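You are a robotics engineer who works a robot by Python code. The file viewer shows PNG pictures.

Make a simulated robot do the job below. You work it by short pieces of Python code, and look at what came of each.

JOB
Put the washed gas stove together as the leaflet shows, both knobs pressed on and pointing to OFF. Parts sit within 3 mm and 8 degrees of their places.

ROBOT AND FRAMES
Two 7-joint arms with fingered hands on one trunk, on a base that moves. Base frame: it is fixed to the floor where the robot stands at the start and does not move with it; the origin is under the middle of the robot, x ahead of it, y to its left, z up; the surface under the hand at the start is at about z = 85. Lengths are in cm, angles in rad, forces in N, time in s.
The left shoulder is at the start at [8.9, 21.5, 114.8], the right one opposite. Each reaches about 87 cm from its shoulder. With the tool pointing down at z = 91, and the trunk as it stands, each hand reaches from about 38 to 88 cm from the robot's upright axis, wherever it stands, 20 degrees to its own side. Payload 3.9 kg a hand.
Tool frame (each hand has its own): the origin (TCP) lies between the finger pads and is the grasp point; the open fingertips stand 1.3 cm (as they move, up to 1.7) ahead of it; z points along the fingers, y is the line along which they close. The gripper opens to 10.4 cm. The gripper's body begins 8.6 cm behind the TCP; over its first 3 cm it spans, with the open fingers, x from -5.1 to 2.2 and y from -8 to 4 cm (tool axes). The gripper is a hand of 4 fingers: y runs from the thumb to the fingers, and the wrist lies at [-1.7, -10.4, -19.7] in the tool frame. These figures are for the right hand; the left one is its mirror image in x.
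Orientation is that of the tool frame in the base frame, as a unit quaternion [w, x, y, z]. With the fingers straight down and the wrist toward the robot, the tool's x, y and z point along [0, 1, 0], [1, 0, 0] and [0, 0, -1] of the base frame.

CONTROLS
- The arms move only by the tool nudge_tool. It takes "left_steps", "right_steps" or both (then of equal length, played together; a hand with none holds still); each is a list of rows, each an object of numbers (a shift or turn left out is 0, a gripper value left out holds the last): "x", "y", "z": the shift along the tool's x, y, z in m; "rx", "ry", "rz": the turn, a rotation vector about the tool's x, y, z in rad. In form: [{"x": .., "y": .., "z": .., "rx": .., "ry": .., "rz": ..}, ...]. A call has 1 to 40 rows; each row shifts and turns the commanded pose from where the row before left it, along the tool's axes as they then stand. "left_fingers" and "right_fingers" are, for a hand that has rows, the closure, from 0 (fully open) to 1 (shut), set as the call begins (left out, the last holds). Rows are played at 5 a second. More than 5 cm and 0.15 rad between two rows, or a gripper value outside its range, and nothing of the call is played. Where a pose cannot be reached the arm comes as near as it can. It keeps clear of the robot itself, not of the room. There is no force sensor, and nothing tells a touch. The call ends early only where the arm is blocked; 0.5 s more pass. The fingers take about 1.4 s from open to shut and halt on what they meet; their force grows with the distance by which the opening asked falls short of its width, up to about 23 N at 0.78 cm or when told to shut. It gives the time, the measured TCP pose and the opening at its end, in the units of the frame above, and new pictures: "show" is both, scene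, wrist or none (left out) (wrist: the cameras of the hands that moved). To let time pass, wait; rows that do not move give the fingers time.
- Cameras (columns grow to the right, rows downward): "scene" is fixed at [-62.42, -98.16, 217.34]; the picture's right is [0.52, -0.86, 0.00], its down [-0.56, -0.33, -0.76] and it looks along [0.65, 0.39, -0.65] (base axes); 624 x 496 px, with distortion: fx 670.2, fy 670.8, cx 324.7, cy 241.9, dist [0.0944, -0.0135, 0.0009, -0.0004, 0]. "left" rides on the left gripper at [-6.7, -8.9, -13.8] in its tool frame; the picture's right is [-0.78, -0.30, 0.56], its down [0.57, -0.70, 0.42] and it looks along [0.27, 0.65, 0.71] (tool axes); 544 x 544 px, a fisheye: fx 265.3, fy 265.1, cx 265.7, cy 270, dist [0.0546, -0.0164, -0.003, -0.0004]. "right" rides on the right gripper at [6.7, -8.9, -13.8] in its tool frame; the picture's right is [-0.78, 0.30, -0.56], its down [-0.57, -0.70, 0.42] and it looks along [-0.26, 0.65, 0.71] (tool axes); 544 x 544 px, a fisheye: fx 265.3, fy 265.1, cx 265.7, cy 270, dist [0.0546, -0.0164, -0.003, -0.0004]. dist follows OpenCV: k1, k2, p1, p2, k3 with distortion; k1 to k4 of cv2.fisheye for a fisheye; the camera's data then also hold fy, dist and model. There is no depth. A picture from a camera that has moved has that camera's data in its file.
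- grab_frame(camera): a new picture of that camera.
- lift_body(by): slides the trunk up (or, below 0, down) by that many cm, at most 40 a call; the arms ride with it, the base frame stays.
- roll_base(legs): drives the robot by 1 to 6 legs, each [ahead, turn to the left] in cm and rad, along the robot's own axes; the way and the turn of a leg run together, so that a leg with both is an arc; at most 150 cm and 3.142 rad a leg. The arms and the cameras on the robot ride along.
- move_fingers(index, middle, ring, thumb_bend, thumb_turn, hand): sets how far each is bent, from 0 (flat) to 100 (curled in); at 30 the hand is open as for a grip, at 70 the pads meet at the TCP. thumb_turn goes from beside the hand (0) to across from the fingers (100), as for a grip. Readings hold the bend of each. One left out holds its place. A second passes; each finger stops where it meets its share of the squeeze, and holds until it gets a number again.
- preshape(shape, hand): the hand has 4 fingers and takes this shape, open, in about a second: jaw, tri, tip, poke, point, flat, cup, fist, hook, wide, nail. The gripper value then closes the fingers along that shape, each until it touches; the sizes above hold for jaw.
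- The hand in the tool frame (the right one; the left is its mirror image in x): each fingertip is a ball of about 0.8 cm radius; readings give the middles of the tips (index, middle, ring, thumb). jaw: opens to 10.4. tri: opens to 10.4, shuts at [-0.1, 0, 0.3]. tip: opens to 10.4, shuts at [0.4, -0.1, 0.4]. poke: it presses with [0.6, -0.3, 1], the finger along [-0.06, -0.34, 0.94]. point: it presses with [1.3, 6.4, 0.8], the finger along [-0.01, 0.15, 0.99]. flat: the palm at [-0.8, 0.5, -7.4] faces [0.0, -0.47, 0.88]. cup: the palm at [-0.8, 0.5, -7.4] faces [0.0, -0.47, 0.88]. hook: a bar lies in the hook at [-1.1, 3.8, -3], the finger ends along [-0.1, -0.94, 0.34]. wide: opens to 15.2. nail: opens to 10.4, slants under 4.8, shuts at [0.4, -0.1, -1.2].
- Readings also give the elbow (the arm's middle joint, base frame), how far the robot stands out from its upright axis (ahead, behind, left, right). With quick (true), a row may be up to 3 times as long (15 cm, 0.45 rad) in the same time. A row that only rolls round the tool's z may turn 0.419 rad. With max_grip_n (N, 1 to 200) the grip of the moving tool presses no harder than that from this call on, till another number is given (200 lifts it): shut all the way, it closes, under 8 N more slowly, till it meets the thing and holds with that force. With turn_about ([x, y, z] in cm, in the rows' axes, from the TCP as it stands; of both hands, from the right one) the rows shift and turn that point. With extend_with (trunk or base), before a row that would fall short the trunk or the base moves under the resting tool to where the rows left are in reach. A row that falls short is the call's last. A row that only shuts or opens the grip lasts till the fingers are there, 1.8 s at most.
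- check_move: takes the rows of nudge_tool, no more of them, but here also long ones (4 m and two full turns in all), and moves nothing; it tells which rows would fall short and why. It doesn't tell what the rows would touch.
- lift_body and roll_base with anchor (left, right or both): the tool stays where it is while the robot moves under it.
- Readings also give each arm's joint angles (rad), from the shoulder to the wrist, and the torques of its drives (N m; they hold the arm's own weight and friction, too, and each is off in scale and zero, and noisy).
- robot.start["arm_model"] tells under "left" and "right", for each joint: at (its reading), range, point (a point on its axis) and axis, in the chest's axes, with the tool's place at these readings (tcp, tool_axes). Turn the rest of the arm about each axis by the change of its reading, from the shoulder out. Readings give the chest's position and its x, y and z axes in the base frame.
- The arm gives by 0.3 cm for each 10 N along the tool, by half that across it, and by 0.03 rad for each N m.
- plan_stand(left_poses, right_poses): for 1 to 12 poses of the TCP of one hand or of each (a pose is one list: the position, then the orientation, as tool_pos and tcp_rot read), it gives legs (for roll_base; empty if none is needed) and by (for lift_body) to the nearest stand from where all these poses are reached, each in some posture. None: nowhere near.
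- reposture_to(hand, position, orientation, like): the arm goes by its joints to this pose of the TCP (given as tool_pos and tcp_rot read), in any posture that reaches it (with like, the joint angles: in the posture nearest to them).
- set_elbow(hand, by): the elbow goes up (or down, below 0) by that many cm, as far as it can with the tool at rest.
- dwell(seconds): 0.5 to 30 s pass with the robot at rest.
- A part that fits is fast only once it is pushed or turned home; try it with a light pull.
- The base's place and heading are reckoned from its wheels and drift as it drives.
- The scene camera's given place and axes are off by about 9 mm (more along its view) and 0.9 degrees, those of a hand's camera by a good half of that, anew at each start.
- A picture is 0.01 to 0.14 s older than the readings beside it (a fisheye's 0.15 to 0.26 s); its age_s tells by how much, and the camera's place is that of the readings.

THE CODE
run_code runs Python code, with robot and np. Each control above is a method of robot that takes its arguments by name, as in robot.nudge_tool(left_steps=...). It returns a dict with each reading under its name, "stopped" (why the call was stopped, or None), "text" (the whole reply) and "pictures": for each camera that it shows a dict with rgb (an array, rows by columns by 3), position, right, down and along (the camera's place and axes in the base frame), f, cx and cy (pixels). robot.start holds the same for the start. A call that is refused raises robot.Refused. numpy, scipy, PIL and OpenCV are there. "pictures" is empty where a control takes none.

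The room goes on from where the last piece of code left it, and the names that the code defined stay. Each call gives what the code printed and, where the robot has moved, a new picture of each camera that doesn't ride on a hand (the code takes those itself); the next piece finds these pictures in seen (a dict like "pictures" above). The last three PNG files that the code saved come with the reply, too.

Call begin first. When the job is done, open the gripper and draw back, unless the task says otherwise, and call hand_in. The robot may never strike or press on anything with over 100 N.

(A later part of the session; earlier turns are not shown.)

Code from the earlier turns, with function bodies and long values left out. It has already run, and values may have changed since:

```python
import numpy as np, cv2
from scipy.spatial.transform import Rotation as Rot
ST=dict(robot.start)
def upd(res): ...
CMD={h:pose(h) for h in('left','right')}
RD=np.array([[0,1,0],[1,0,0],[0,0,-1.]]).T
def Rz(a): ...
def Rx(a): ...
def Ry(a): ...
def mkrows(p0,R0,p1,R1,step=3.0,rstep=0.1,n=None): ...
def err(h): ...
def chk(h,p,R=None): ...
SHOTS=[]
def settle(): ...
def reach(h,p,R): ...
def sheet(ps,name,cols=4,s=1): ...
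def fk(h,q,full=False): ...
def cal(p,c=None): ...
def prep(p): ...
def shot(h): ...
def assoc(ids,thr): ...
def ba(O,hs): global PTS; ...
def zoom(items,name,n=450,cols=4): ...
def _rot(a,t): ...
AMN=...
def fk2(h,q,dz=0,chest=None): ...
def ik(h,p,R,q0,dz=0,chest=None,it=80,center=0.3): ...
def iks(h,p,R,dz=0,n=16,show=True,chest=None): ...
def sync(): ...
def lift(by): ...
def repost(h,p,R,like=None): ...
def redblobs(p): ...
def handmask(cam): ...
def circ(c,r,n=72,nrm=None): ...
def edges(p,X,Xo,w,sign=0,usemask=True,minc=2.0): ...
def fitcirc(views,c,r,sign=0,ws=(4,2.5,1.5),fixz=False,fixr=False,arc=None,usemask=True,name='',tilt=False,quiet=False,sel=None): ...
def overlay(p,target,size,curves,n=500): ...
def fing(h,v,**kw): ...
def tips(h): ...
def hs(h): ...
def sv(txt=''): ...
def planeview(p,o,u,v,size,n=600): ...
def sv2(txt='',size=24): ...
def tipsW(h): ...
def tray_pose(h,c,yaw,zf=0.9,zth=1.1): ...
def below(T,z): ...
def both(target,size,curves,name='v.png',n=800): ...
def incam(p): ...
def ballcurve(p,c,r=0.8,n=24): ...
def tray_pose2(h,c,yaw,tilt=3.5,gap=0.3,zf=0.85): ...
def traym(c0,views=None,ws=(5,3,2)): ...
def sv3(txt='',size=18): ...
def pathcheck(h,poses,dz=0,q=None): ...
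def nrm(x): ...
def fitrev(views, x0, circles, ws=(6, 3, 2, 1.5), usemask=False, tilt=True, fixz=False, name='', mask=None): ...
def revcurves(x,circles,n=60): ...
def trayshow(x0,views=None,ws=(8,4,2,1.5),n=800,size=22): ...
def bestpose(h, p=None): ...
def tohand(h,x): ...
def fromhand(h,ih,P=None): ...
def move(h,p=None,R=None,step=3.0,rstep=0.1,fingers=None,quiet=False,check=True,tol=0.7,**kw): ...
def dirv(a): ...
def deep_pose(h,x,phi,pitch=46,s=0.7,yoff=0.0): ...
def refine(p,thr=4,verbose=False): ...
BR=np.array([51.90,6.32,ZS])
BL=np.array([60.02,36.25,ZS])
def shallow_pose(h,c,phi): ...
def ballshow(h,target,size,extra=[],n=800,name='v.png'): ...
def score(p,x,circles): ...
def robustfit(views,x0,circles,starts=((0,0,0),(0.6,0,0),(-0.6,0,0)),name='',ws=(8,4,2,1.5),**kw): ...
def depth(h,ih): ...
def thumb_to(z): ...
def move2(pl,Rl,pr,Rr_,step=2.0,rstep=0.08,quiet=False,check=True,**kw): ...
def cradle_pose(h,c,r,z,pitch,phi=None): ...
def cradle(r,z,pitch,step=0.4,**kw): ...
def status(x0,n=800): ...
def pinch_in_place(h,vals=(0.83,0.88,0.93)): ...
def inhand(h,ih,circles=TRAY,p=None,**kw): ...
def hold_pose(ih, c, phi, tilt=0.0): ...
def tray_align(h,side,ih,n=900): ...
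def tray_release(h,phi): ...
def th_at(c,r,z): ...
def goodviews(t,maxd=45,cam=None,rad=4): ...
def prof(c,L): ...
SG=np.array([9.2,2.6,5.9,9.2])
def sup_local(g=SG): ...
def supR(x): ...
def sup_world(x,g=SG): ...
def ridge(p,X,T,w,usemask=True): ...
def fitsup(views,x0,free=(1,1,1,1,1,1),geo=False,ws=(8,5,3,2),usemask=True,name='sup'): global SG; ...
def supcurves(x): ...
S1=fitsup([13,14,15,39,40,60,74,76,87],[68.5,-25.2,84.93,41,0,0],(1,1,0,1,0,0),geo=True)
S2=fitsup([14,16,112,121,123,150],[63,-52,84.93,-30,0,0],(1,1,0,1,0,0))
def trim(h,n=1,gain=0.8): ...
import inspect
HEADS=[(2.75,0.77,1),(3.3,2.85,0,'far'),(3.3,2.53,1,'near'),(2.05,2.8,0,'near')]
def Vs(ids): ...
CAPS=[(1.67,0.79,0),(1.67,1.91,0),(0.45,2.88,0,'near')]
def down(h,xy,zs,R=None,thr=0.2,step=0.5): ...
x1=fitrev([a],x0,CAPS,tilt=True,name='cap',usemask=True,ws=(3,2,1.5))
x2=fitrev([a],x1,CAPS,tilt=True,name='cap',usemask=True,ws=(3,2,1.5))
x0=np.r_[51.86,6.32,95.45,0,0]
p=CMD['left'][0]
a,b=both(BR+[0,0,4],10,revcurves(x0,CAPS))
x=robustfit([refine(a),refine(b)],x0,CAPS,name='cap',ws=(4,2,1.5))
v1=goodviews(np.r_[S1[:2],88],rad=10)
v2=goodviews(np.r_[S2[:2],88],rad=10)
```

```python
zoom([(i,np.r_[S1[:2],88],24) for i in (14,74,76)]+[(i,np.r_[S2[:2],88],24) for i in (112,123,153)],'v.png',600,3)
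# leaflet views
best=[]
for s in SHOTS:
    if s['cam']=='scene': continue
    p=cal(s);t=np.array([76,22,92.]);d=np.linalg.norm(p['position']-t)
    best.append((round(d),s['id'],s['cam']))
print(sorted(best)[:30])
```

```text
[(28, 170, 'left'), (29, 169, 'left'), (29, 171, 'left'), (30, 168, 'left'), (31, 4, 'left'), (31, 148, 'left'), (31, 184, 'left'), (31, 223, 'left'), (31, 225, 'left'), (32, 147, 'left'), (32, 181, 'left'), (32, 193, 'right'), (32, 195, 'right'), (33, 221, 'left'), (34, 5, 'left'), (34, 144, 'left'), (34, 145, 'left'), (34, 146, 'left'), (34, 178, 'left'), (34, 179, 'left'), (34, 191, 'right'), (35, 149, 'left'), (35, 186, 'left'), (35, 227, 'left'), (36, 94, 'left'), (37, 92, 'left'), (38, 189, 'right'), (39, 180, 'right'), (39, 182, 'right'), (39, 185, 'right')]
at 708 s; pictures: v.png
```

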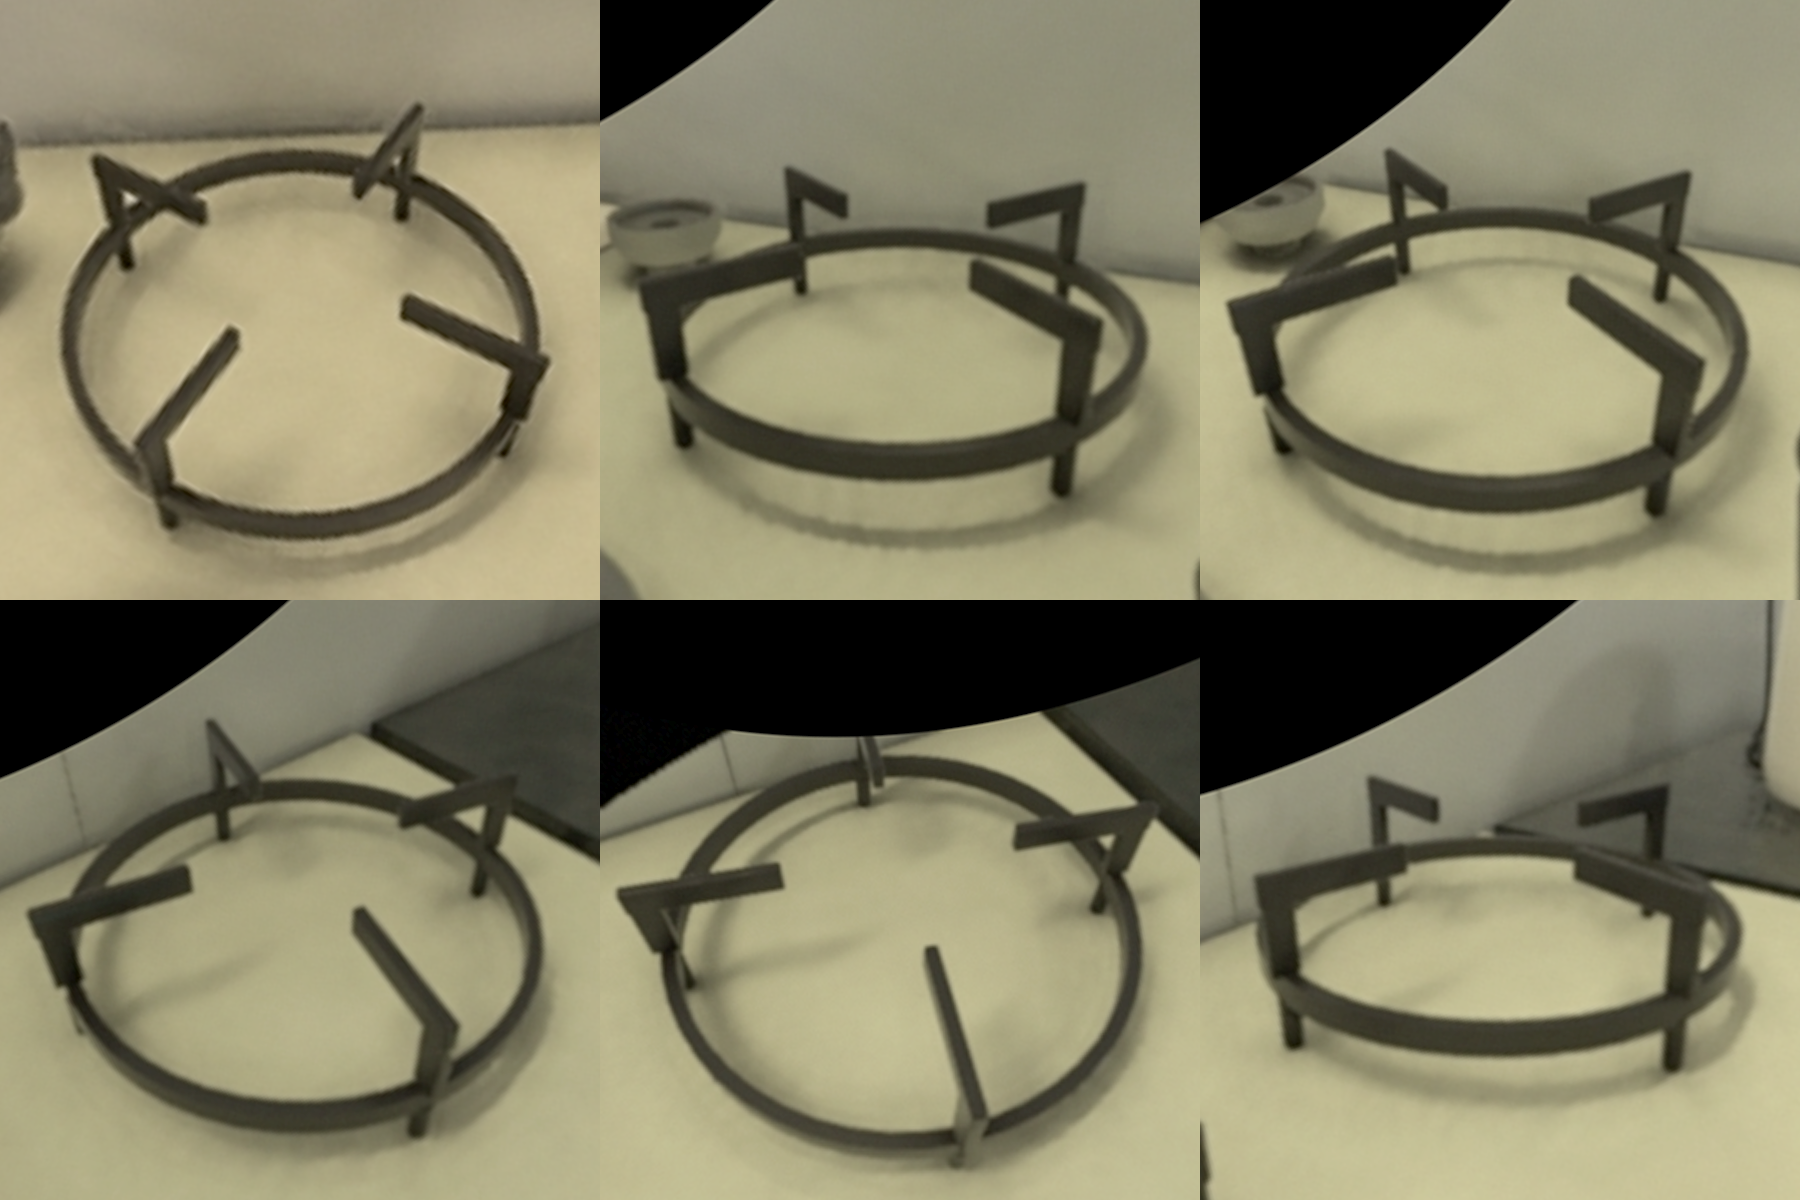

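```python
def two(c,psi,tl,tr,r=8.3,h=5.7):
    c=np.array(c,float);d=dirv(psi);R0=Rz(psi-90)@RD
    return (c+r*d+[0,0,h],R0@Ry(-tl)),(c-r*d+[0,0,h],R0@Ry(tr))
def chain(h,poses,dz,q0):
    q=np.array(q0,float);out=[];p0,R0=CMD[h]
    for p,R in poses:
        rv=Rot.from_matrix(R0.T@R).as_rotvec()
        for s in np.linspace(0,1,5)[1:]:
            q,e,mg,pts=ik(h,p0+(p-p0)*s,R0@Rot.from_rotvec(rv*s).as_matrix(),q,dz,it=25)
        out.append((e,mg,q.copy()));p0,R0=p,R
    return out
print(AMN['left']['rg'].round(2).tolist());print(AMN['right']['rg'].round(2).tolist())
way=[(np.r_[S1[:2],85],129.8),([58,-18,100],125),(BR+[0,0,0],119.8),(BL+[0,0,8],119.8),(BL,119.8)]
for dz in (-4,-12):
  for t in (15,30,45):
    P=[two(c,ps,t,t) for c,ps in way]
    for k,h in enumerate(('left','right')):
        o=chain(h,[p[k] for p in P],dz,ST[h+'_joint angles'])
        print(dz,t,h,' '.join('e%.1f/m%.2f'%(e,m) for e,m,q in o),o[0][2].round(1),o[-1][2].round(1))
```

```text
[[-1.15, 2.97], [-0.4, 2.57], [-2.57, 2.57], [0.03, 2.51], [-2.86, 2.86], [-2.01, 2.01], [-3.0, 3.0]]
[[-1.15, 2.97], [-0.4, 2.57], [-2.57, 2.57], [0.03, 2.51], [-2.86, 2.86], [-2.01, 2.01], [-3.0, 3.0]]
-4 15 left e0.0/m0.18 e0.0/m0.69 e0.0/m0.25 e0.0/m0.66 e0.0/m0.78 [ 1.6 -0.2 -1.7  0.4 -2.   1.2 -1.2] [ 0.8  1.8 -1.2  1.7 -1.7  0.5 -2.2]
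-4 15 right e3.5/m0.47 e0.0/m0.80 e0.0/m0.53 e0.0/m0.31 e0.0/m0.21 [ 1.1  0.6 -0.6  0.5  1.6 -1.2 -0.8] [ 1.5 -0.2 -1.4  0.5  1.4 -0.7  0.7]
-4 30 left e0.0/m0.36 e0.0/m0.78 e0.0/m0.14 e0.0/m0.32 e0.0/m0.36 [ 1.6 -0.  -1.8  0.8 -2.1  1.  -0.7] [ 0.2  1.8 -0.7  1.7 -1.2  0.3 -2.6]
-4 30 right e8.7/m0.45 e157.5/m0.00 e139.8/m0.00 e121.0/m0.00 e126.1/m0.00 [ 1.   0.6 -0.4  0.5  1.6 -1.5 -0.7] [ 3.  -0.4 -0.6  0.   1.9 -1.8 -3. ]
-4 45 left e0.0/m0.40 e0.0/m0.59 e0.0/m0.03 e0.0/m0.16 e0.0/m0.13 [ 1.7 -0.  -1.9  1.  -2.3  1.  -0.2] [-1.   2.4  0.2  1.5 -2.  -0.4 -1.1]
-4 45 right e13.6/m0.03 e159.6/m0.00 e146.3/m0.00 e126.2/m0.00 e131.4/m0.00 [ 1.2  0.6 -0.3  0.1  1.5 -1.6 -0.8] [ 3.  -0.4 -0.   0.   1.7 -1.8 -3. ]
-12 15 left e0.0/m0.33 e0.0/m0.62 e0.0/m0.22 e0.0/m0.61 e0.0/m0.67 [ 1.8 -0.1 -1.7  0.6 -1.9  1.3 -1.2] [ 0.9  1.9 -1.1  1.7 -1.6  0.7 -2.3]
-12 15 right e1.5/m0.57 e0.0/m0.72 e0.0/m0.47 e0.0/m0.34 e0.0/m0.33 [ 1.1  0.7 -0.6  0.6  1.6 -1.3 -0.7] [ 1.6 -0.1 -1.3  0.7  1.4 -0.9  0.7]
-12 30 left e0.0/m0.48 e0.0/m0.75 e0.0/m0.10 e0.0/m0.39 e0.0/m0.32 [ 1.8  0.1 -1.8  1.  -2.   1.1 -0.8] [ 1.   2.  -1.4  1.7 -1.   0.3 -2.7]
-12 30 right e6.9/m0.18 e0.0/m0.60 e0.0/m0.53 e0.0/m0.42 e0.0/m0.40 [ 1.3  0.6 -0.4  0.2  1.6 -1.5 -0.8] [ 1.5 -0.  -1.2  0.8  1.4 -0.8  0.7]
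-12 45 left e0.0/m0.54 e0.0/m0.60 e0.0/m0.01 e0.5/m0.00 e21.0/m0.00 [ 1.8  0.1 -1.8  1.2 -2.2  1.  -0.3] [ 2.3  2.2 -2.6  1.8 -0.6  0.3 -3. ]
-12 45 right e11.1/m0.20 e152.8/m0.00 e133.5/m0.00 e116.6/m0.00 e121.2/m0.00 [ 1.2  0.6 -0.3  0.2  1.6 -1.7 -0.7] [ 3.  -0.4 -0.4  0.   1.9 -1.8 -3. ]
at 708 s; pictures: none, as the robot has not moved
```

```python
move('left',[50,4,110],Rz(-30)@RD@Rx(-20))
move('right',[60,-20,108],Rz(39.8)@RD,fingers=0.72)
lift(-8)
pg=np.r_[S1[:2],0]+5.8*dirv(129.8)+[0,0,95]
move('right',pg,Rz(39.8)@RD);settle();hs('right')
move('left',[52,-1,100],Rz(-35)@RD@Rx(-20));settle()
a=shot('left');b=shot('right')
s=fitsup([a,b],S1,free=(1,1,0,1,0,0),ws=(4,3,2))
sr=fitsup([b],S1,free=(1,1,0,1,0,0),ws=(4,3,2),name='right only')
sl=fitsup([a],S1,free=(1,1,0,1,0,0),ws=(4,3,2),name='left only')
sheet([overlay(p,np.r_[S1[:2],89],26,supcurves(s),800) for p in (a,b)],'v.png',2)
```

```text
left at [ 50.01   4.11 110.1 ] err [0.01 0.11 0.1 ] [0.  0.  0.1] w 7.33
right at [ 59.71 -19.97 108.29] err [-0.29  0.03  0.29] [ 0.1 -0.  -0. ] w 2.93
chest [0.04, 0.02, 120.59] [(array([0.01, 0.15, 0.3 ]), array([-0.044, -0.058, -0.05 ])), (array([-0.28, -0.08,  0.56]), array([ 0.104, -0.049, -0.007]))]
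right at [ 64.23 -21.48  95.65] err [-0.29 -0.02  0.65] [0.2 0.1 0. ] w 2.98
t: 714.3
left_tool_pos: [49.91, 4.13, 102.16]
left_tcp_rot: [0.15, 0.852, 0.494, 0.086]
left_gripper_width: 7.33
left_shape: tri
left_bend: [42.0, 42.0, 95.0, 42.0, 99.0]
left_fingertips: [[-1.14, 4.38, 0.37], [1.12, 4.37, 0.4], [3.03, -0.65, -5.42], [0.0, -4.59, 0.25]]
left_joint angles: [1.44, 1.347, -1.381, 2.274, -2.374, 0.749, -1.965]
left_joint torques: [12.62, 3.68, 7.37, -1.15, -0.04, -0.35, -0.06]
left_elbow: [25.79, 44.98, 127.66]
right_tool_pos: [64.23, -21.48, 95.65]
right_tcp_rot: [-0.001, 0.424, 0.906, 0.001]
right_gripper_width: 2.98
right_shape: tri
right_bend: [59.0, 59.0, 95.
right tri w 2.98 bend [59.0, 59.0, 95.0, 58.0, 100.0] [[0.92, 2.18, 0.36], [-1.11, 2.22, 0.37], [-3.0, -0.68, -5.42], [0.02, -2.41, 0.31]]
left at [ 52.    -0.92 100.33] err [0.   0.08 0.33] [0.1 0.2 0. ] w 7.33
sup [ 68.11 -25.96  84.93  39.42   0.     0.  ]  n [80, 66] med 0.45
right only [ 68.05 -25.98  84.93  39.7    0.     0.  ]  n [67] med 0.29
left only [ 68.22 -25.85  84.93  39.77   0.     0.  ]  n [83] med 0.21
at 717 s; pictures: scene, v.png
```

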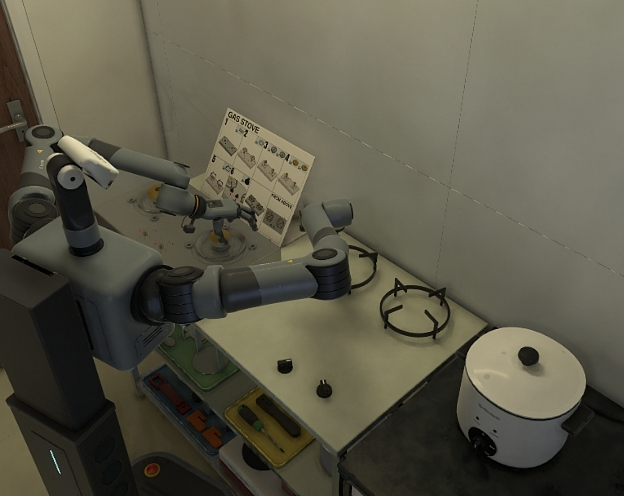

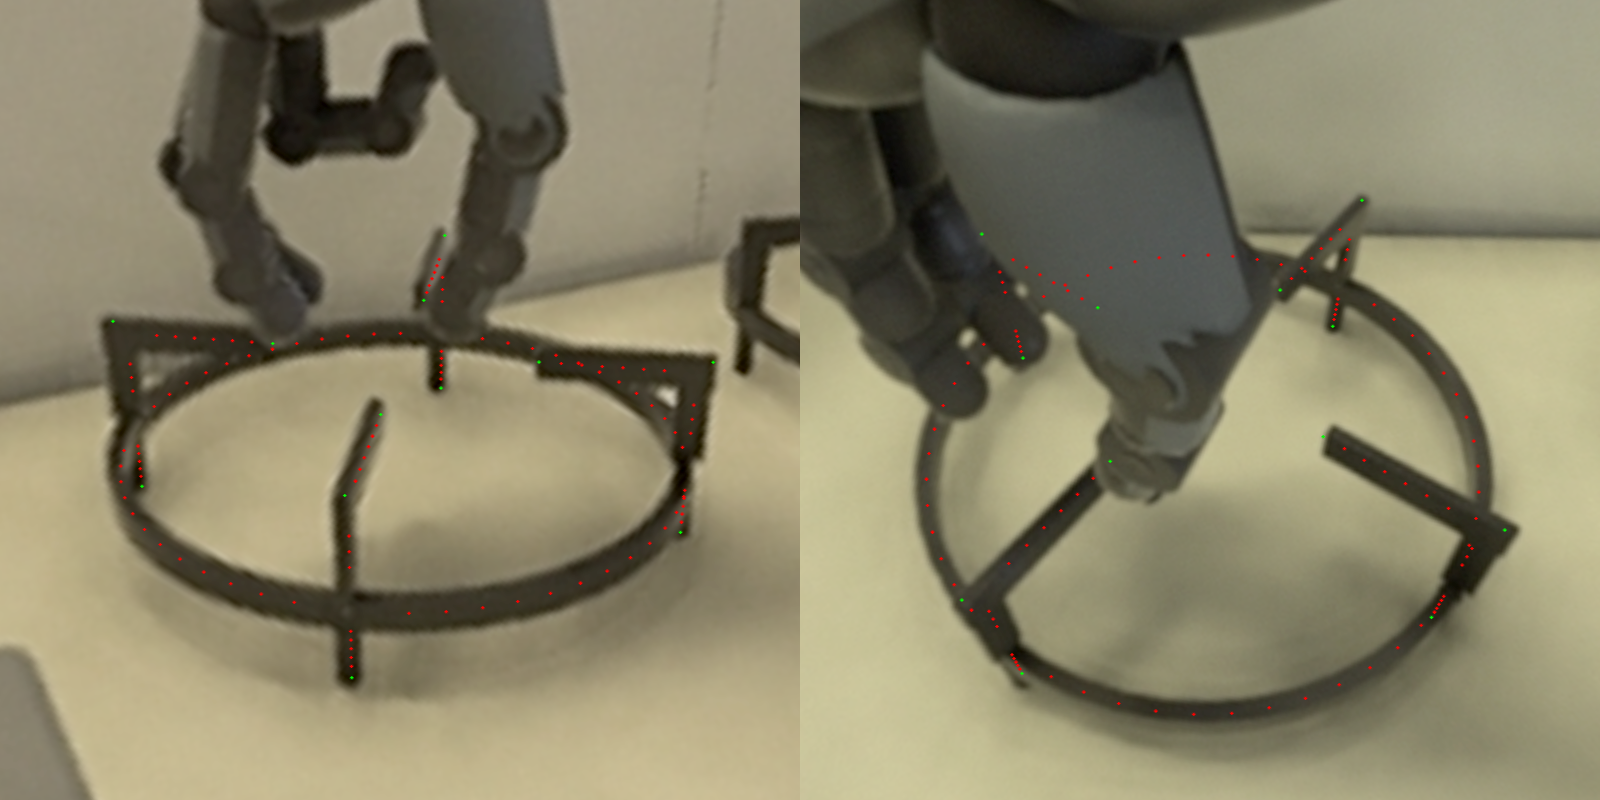

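```python
def resync(h,off): CMD[h]=(CMD[h][0]+np.array(off),CMD[h][1])
resync('right',[-0.28,-0.03,0.6]);resync('left',[0,0.1,0.3])
Rg=Rz(39.7)@RD
pg=np.r_[sr[:2],0]+5.85*dirv(129.7)+[0,0,91.05]
move('right',pg,Rg,step=1.0);settle()
a,b=ballshow('right',pg-[0,0,0.5],10,supcurves(sr))
```

```text
right at [ 64.3  -21.63  90.81] err [-0.01 -0.15 -0.24] [ 0.2  0.1 -0. ] w 2.98
at 719 s; pictures: scene, v.png
```

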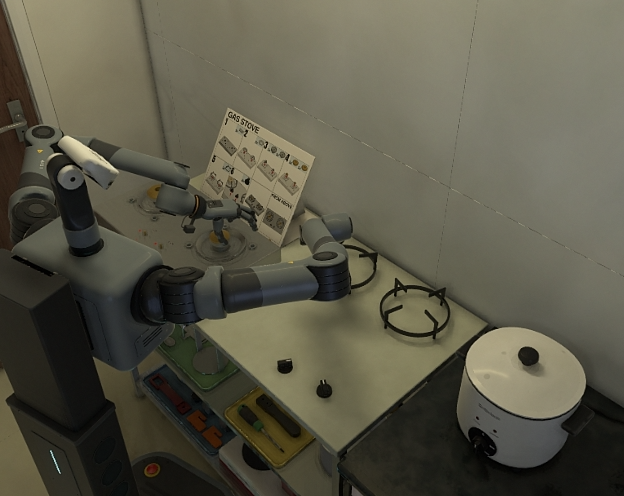

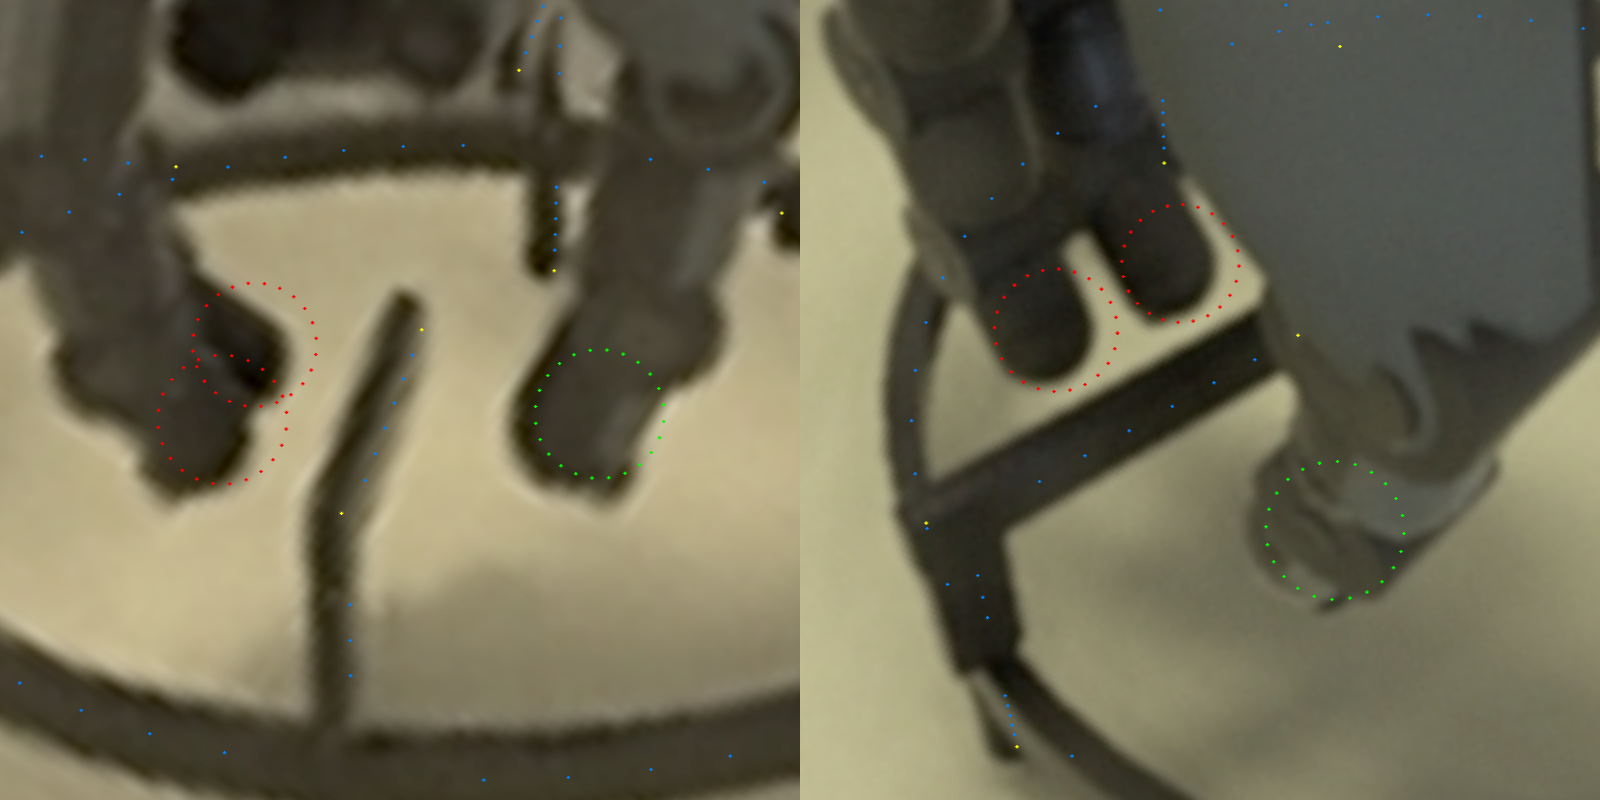

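```python
move('right',pg+[0,0.03,0.1],Rg,quiet=True)
fing('right',1.0,max_grip_n=30);settle();hs('right')
T0=np.array(ST['right_joint torques'])
a=shot('left');b=shot('right')
s0=fitsup([a],sl,free=(1,1,1,1,1,1),ws=(4,3,2),name='gripped')
move('right',CMD['right'][0]+[0,0,1.5],Rg,step=0.5);settle();hs('right')
print(np.array(ST['right_joint torques'])-T0)
a=shot('left');b=shot('right')
s1=fitsup([a],s0+[0,0,1,0,0,0],free=(1,1,1,1,1,1),ws=(8,6,4,3,2),name='lifted')
sheet([overlay(p,np.r_[S1[:2],89],26,supcurves(s1),800) for p in (a,b)],'v.png',2)
```

```text
right tri w 0.06 bend [70.0, 70.0, 100.0, 69.0, 100.0] [[0.74, 0.71, 0.36], [-1.06, 0.63, 0.29], [-2.95, -0.6, -6.34], [0.04, -0.92, 0.23]]
gripped [ 68.12 -25.79  84.97  40.26   0.27   0.15]  n [70] med 0.21
right at [ 64.45 -21.62  92.4 ] err [ 0.14 -0.17 -0.25] [ 0.2  0.2 -0. ] w 0.05
right tri w 0.03 bend [70.0, 70.0, 100.0, 69.0, 100.0] [[0.74, 0.71, 0.36], [-1.12, 0.69, 0.35], [-2.97, -0.48, -6.44], [0.04, -0.92, 0.23]]
[ 0.83 -0.15  0.67  0.16 -0.05  0.17 -0.02]
lifted [ 67.43 -25.42  85.99  40.48   2.58   5.92]  n [66] med 0.20
at 724 s; pictures: scene, v.png
```

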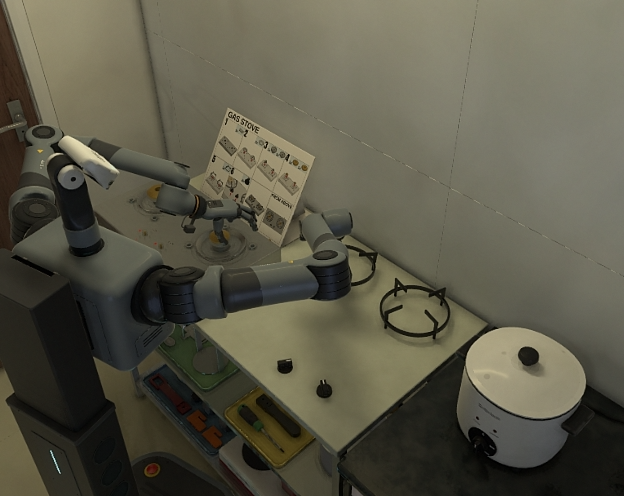

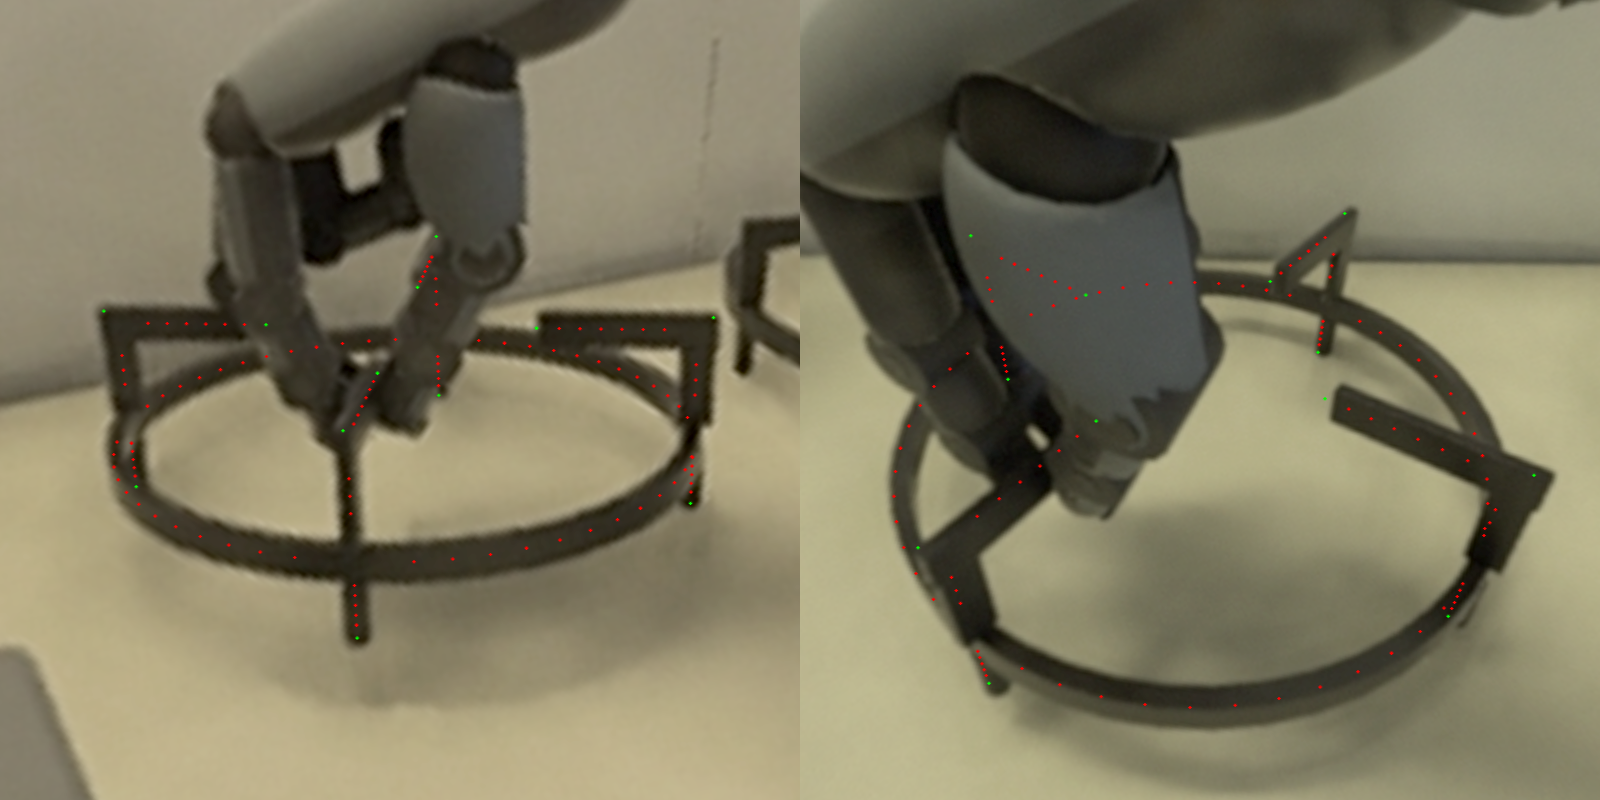

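```python
def lowest(s):
    F=np.array([9.2*dirv(90*k) for k in range(4)])@supR(s).T+s[:3];return F.round(2)
print(lowest(s1))
move('right',CMD['right'][0]+[0,0,1.5],Rg,step=0.5);settle();hs('right')
a=shot('left');b=shot('right')
s2=fitsup([a],s1+[-0.3,0.3,1.2,0,1.5,2],free=(1,1,1,1,1,1),ws=(8,6,4,3,2),name='lifted')
print(lowest(s2));print(np.array(ST['right_joint torques'])-T0)
sheet([overlay(p,np.r_[S1[:2],89],26,supcurves(s2),800) for p in (a,b)],'v.png',2)
```

```text
[[ 74.4  -19.44  85.54]
 [ 61.5  -18.45  86.92]
 [ 60.45 -31.41  86.44]
 [ 73.35 -32.4   85.06]]
right at [ 64.4  -21.49  93.88] err [ 0.09 -0.04 -0.27] [-0.1  0.   0.1] w 0.02
right tri w 0.02 bend [70.0, 70.0, 100.0, 69.0, 100.0] [[0.8, 0.62, 0.4], [-1.12, 0.69, 0.35], [-2.97, -0.48, -6.44], [0.04, -0.92, 0.23]]
lifted [ 66.9  -24.96  86.97  40.41   6.59  10.45]  n [72] med 0.12
[[ 73.85 -18.96  86.38]
 [ 61.11 -18.07  88.85]
 [ 59.95 -30.96  87.56]
 [ 72.7  -31.86  85.09]]
[ 0.58 -0.46  0.77  0.12 -0.17  0.19 -0.04]
at 726 s; pictures: scene, v.png
```

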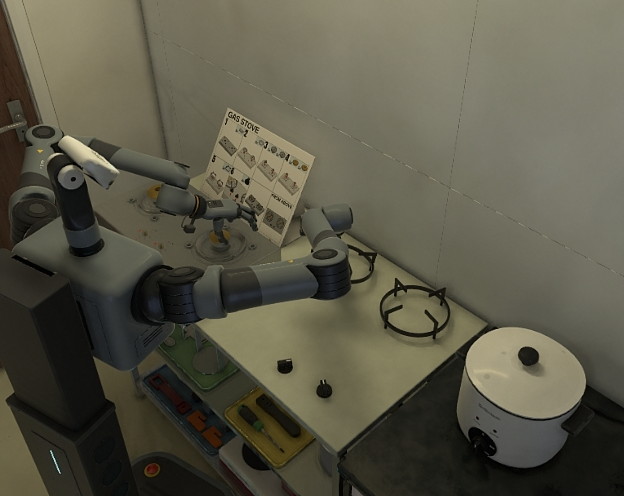

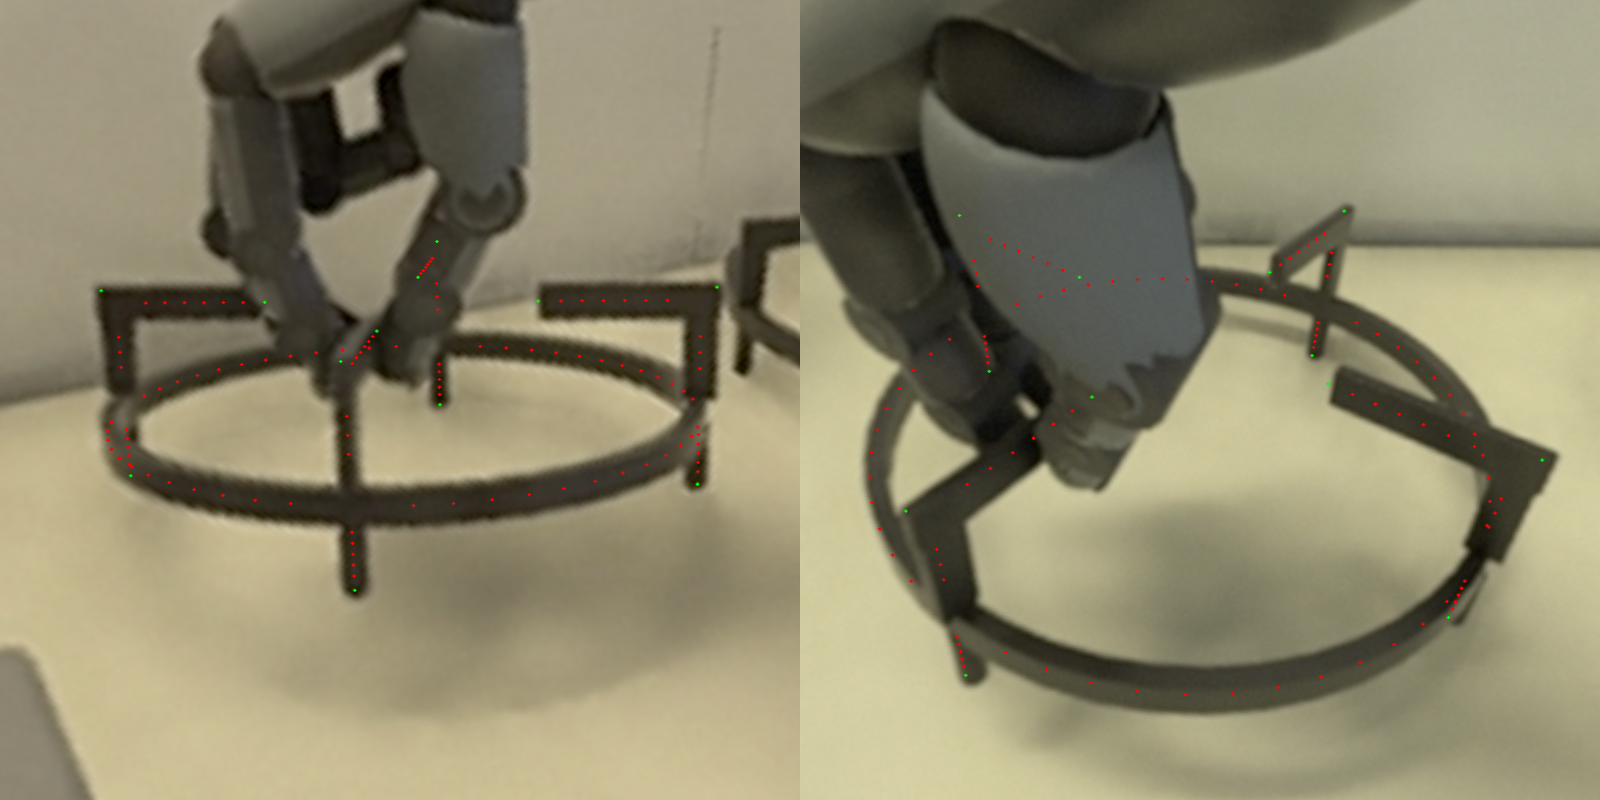

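```python
p0=pg+[0,0.03,0.1]
move('left',[46,6,104],Rz(-35)@RD@Rx(-20))
move('right',p0+[-1,0.5,0.7],Rg,step=0.5);hs('right')
move('right',p0+[-12,2,0.7],Rz(35)@RD,step=0.8);hs('right')
move('right',p0+[-12,2,0.0],Rz(35)@RD,step=0.4);settle();hs('right')
fing('right',0.7);settle()
move('right',p0+[-12,2,7],Rz(35)@RD,step=1.5);settle()
a=shot('left');b=shot('right')
s0=np.r_[(p0+[-12,2,0]-5.85*dirv(125))[:2],84.93,35,0,0]
sl=fitsup([a],s0,free=(1,1,0,1,0,0),ws=(8,6,4,3,2),name='left only')
sr=fitsup([b],sl,free=(1,1,0,1,0,0),ws=(4,3,2),name='right only')
sheet([overlay(p,np.r_[sl[:2],89],26,supcurves(sl),800) for p in (a,b)],'v.png',2)
```

```text
left at [ 46.13   5.9  104.02] err [ 0.13 -0.1   0.02] [ 0.   0.2 -0. ] w 7.33
right at [ 63.33 -21.    91.69] err [ 0.02 -0.05 -0.16] [-0.1 -0.2  0.2] w 0.02
right tri w 0.02 bend [70.0, 71.0, 100.0, 69.0, 100.0] [[0.8, 0.62, 0.4], [-1.07, 0.59, 0.28], [-3.0, -0.39, -6.39], [0.06, -0.87, 0.21]]
right at [ 52.35 -19.47  91.83] err [ 0.04 -0.02 -0.02] [-0.1 -0.1 -0. ] w 0.03
right tri w 0.03 bend [70.0, 71.0, 100.0, 69.0, 100.0] [[0.8, 0.62, 0.4], [-1.07, 0.59, 0.28], [-3.0, -0.39, -6.39], [0.0, -0.9, 0.1]]
right at [ 52.33 -19.54  90.98] err [ 0.02 -0.09 -0.17] [-0.1 -0.2 -0. ] w 0.03
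right tri w 0.03 bend [70.0, 71.0, 100.0, 69.0, 100.0] [[0.8, 0.62, 0.4], [-1.07, 0.59, 0.28], [-3.0, -0.39, -6.39], [-0.02, -0.97, 0.12]]
right at [ 52.3  -19.49  97.95] err [-0.01 -0.04 -0.2 ] [-0.1 -0.1  0.1] w 3.07
left only [ 55.74 -24.49  84.93  34.5    0.     0.  ]  n [86] med 0.20
right only [ 55.69 -24.31  84.93  34.33   0.     0.  ]  n [70] med 0.31
at 737 s; pictures: scene, v.png
```

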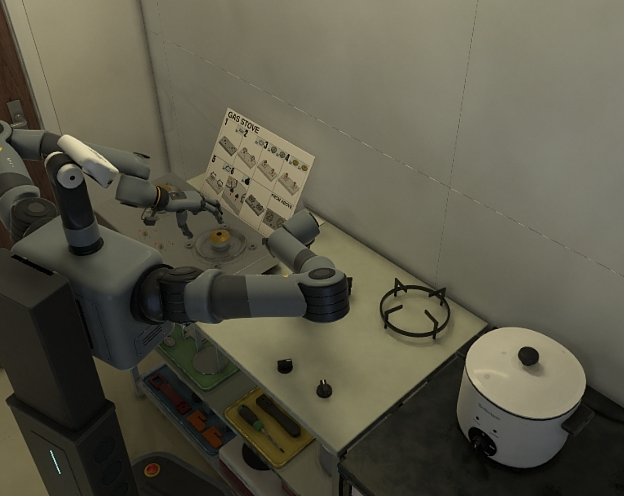

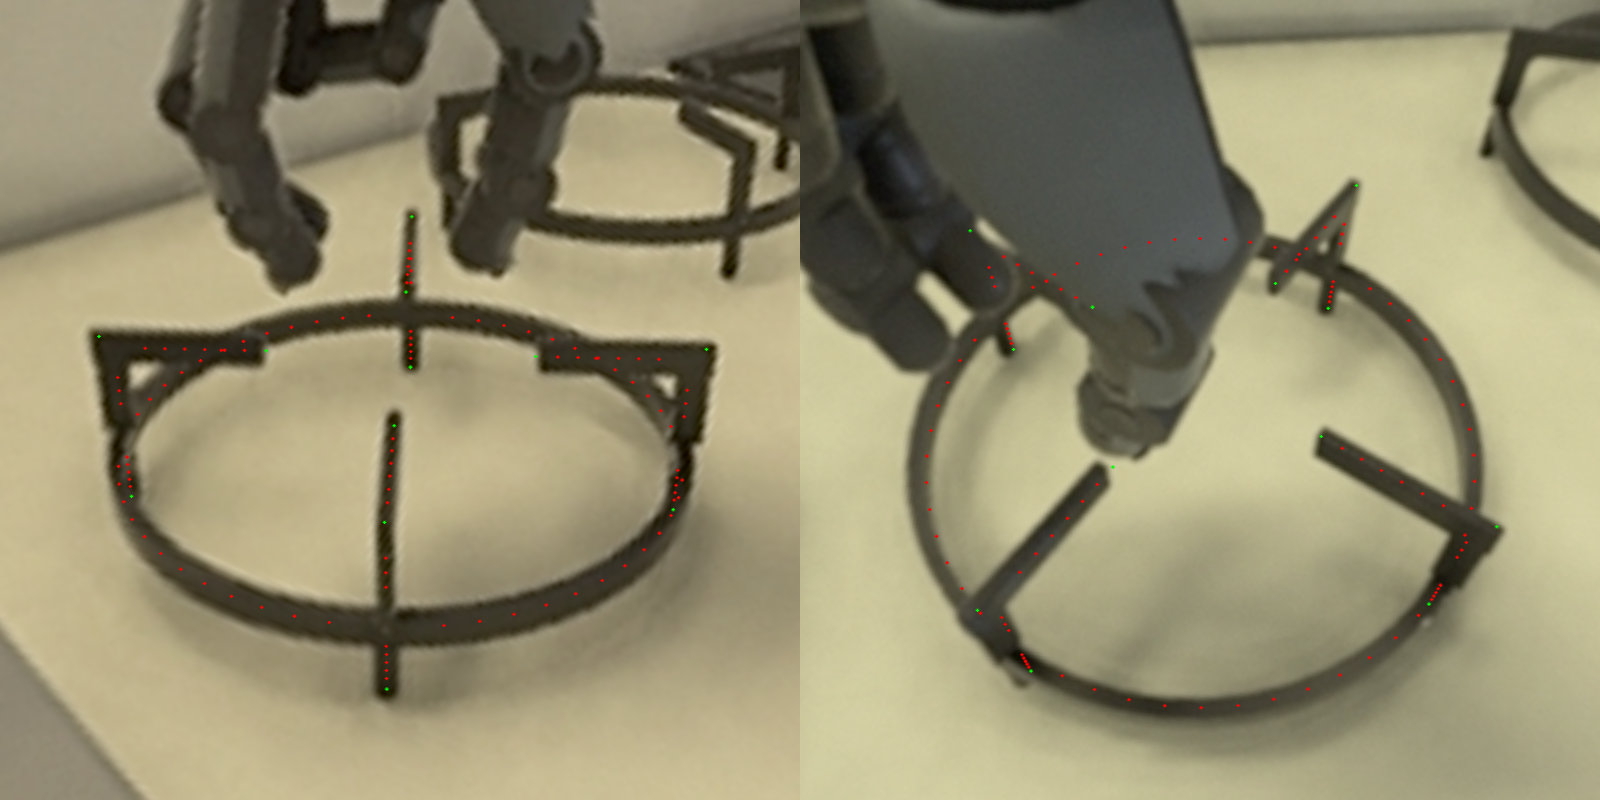

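```python
resync('right',[0.03,-0.05,-0.18])
S1=(sl+sr)/2
TL,TR=15,15
def two(c,psi,tl=None,tr=None,r=8.0,h=6.08):
    tl=TL if tl is None else tl;tr=TR if tr is None else tr
    c=np.array(c,float);d=dirv(psi);R0=Rz(psi-90)@RD
    return (c+r*d+[0,0,h],R0@Ry(-tl)),(c-r*d+[0,0,h],R0@Ry(tr))
(pl,Rl),(pr,Rr)=two(S1[:3]+[0,0,6],S1[3]+90)
move('right',pr,Rr)
move('left',[48,-5,105],Rz(10)@RD@Ry(-15),fingers=0.72)
move('left',pl,Rl);settle()
def rows2(way,step=5,rstep=0.15,start=None):
    A=[];B=[];(p0,R0),(p1,R1)=(CMD['left'],CMD['right']) if start is None else start
    for (pl,Rl),(pr,Rr) in way:
        n=max(len(mkrows(p0,R0,pl,Rl,step,rstep)),len(mkrows(p1,R1,pr,Rr,step,rstep)))
        A+=mkrows(p0,R0,pl,Rl,n=n);B+=mkrows(p1,R1,pr,Rr,n=n);p0,R0,p1,R1=pl,Rl,pr,Rr
    return A,B
way=[two(S1[:3],S1[3]+90),two([55,-22,100.5],122),two([54,6,100.5],120),two(BL+[0,0,8],119.8),two(BL,119.8)]
A,B=rows2(way);print(len(A));print(robot.check_move(left_steps=A,right_steps=B)['text'])
a=shot('left');b=shot('right')
sl=fitsup([a],S1,free=(1,1,0,1,0,0),ws=(4,3,2),name='left only')
sr=fitsup([b],S1,free=(1,1,0,1,0,0),ws=(4,3,2),name='right only')
sheet([a,b],'v.png',2,1.5);print(ST['left_joint angles'],ST['right_joint angles'],ST['chest position'])
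```

```text
right at [ 60.3  -31.11  96.88] err [ 0.06 -0.11 -0.13] [0. 0. 0.] w 3.07
left at [ 48.05  -5.03 105.04] err [ 0.05 -0.03  0.04] [-0.   0.3 -0.1] w 3.13
left at [ 51.19 -17.71  96.98] err [-0.    0.09 -0.03] [0.2 0.2 0.3] w 3.13
21
every row is in reach
left fingertips at the last pose, as now bent (base frame): [[58.5, 43.4, 98.3], [57.5, 45.2, 97.9], [53.4, 46.6, 102.9], [54.1, 42.0, 98.2]]
right fingertips at the last pose, as now bent (base frame): [[65.5, 31.3, 98.2], [66.4, 29.6, 97.7], [65.5, 25.2, 102.8], [61.8, 28.1, 98.1]]
left only [ 55.52 -24.2   84.93  34.6    0.     0.  ]  n [68] med 0.27
right only [ 55.44 -24.14  84.93  34.52   0.     0.  ]  n [75] med 0.18
[1.62, 0.19, -1.375, 1.354, -2.208, 1.602, -0.958] [1.211, 1.478, -1.342, 1.639, 2.168, -0.787, -0.34] [0.03, -0.04, 120.62]
at 743 s; pictures: scene, v.png
```

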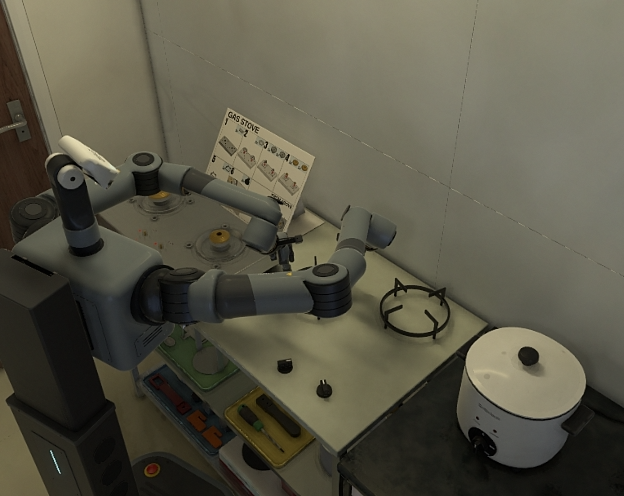

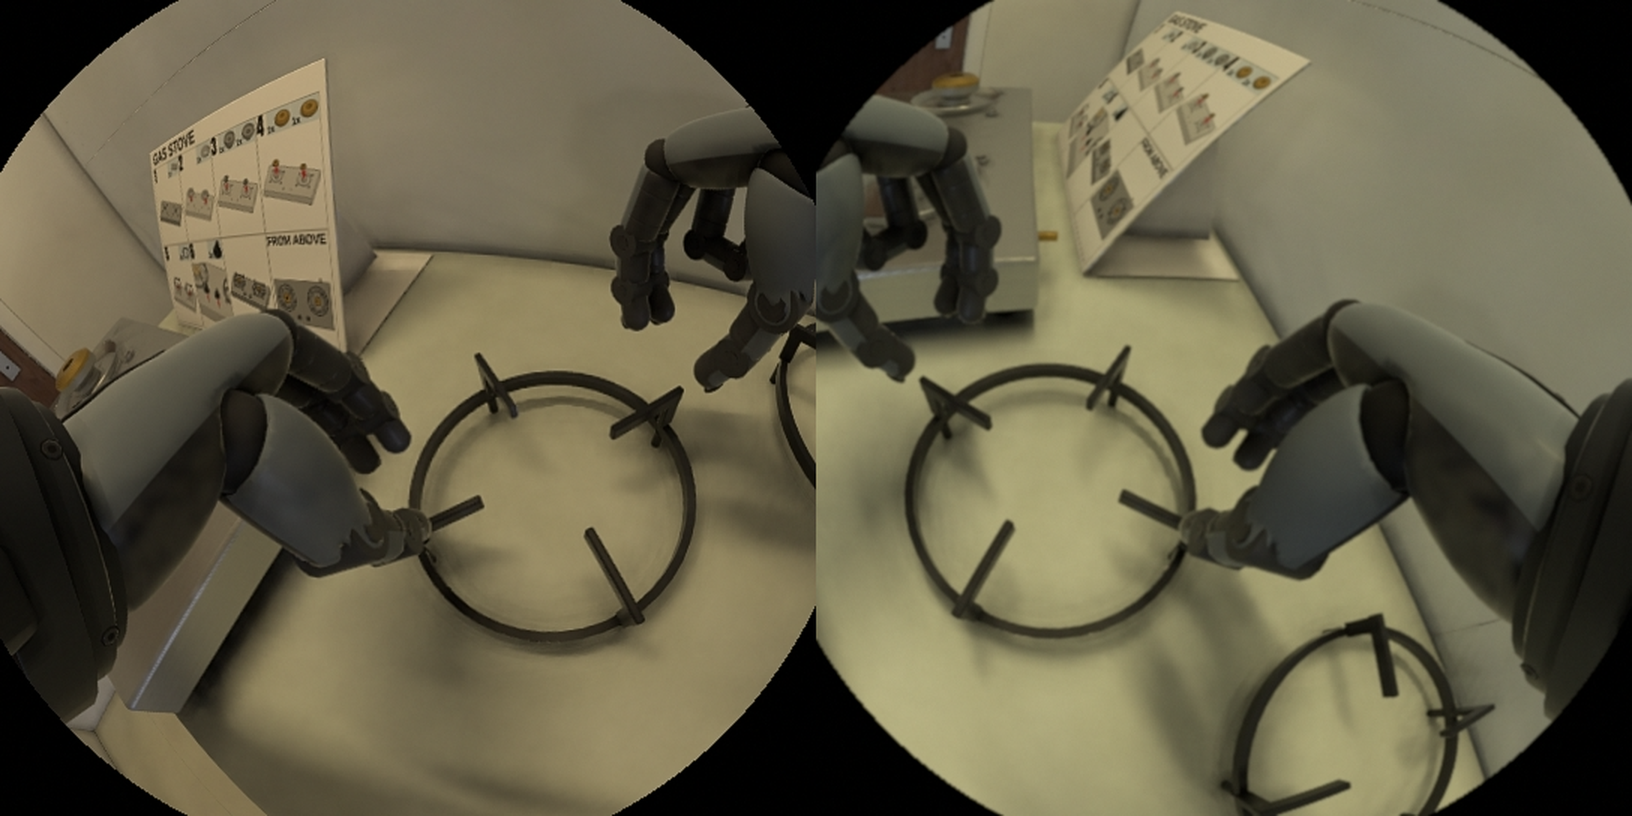

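```python
S1=(sl+sr)/2;psi=S1[3]+90
(pl,Rl),_=two(sl[:3],psi);_,(pr,Rr)=two(sr[:3],psi)
move2(pl,Rl,pr,Rr,step=1.0);settle()
a=shot('left');b=shot('right')
s=fitsup([a,b],S1,free=(1,1,1,1,0,0),ws=(4,3,2),name='both')
def gripview(a,b,s,name='v.png',size=8):
    ims=[]
    for p in (a,b):
        for h in ('left','right'):
            T=tipsW(h)
            ims.append(overlay(p,CMD[h][0],size,[np.concatenate([ballcurve(p,t) for t in T[[0,1,3]]])]+supcurves(s),600))
    sheet(ims,name,2)
gripview(a,b,s)
for h in ('left','right'):
    print(h,((tipsW(h)[[0,1,3]]-s[:3])@supR(s)).round(2))
```

```text
err L [-0.09  0.09 -0.11] R [-0.01 -0.12 -0.04] w 3.13 3.07
both [ 55.55 -24.25  85.02  34.42   0.     0.  ]  n [61, 61] med 0.35
left [[ 2.19  7.19  5.72]
 [ 2.18  9.14  5.32]
 [-2.36  8.08  5.6 ]]
right [[ 2.24 -6.94  5.79]
 [ 2.27 -8.89  5.27]
 [-2.62 -7.86  5.69]]
at 746 s; pictures: scene, v.png
```

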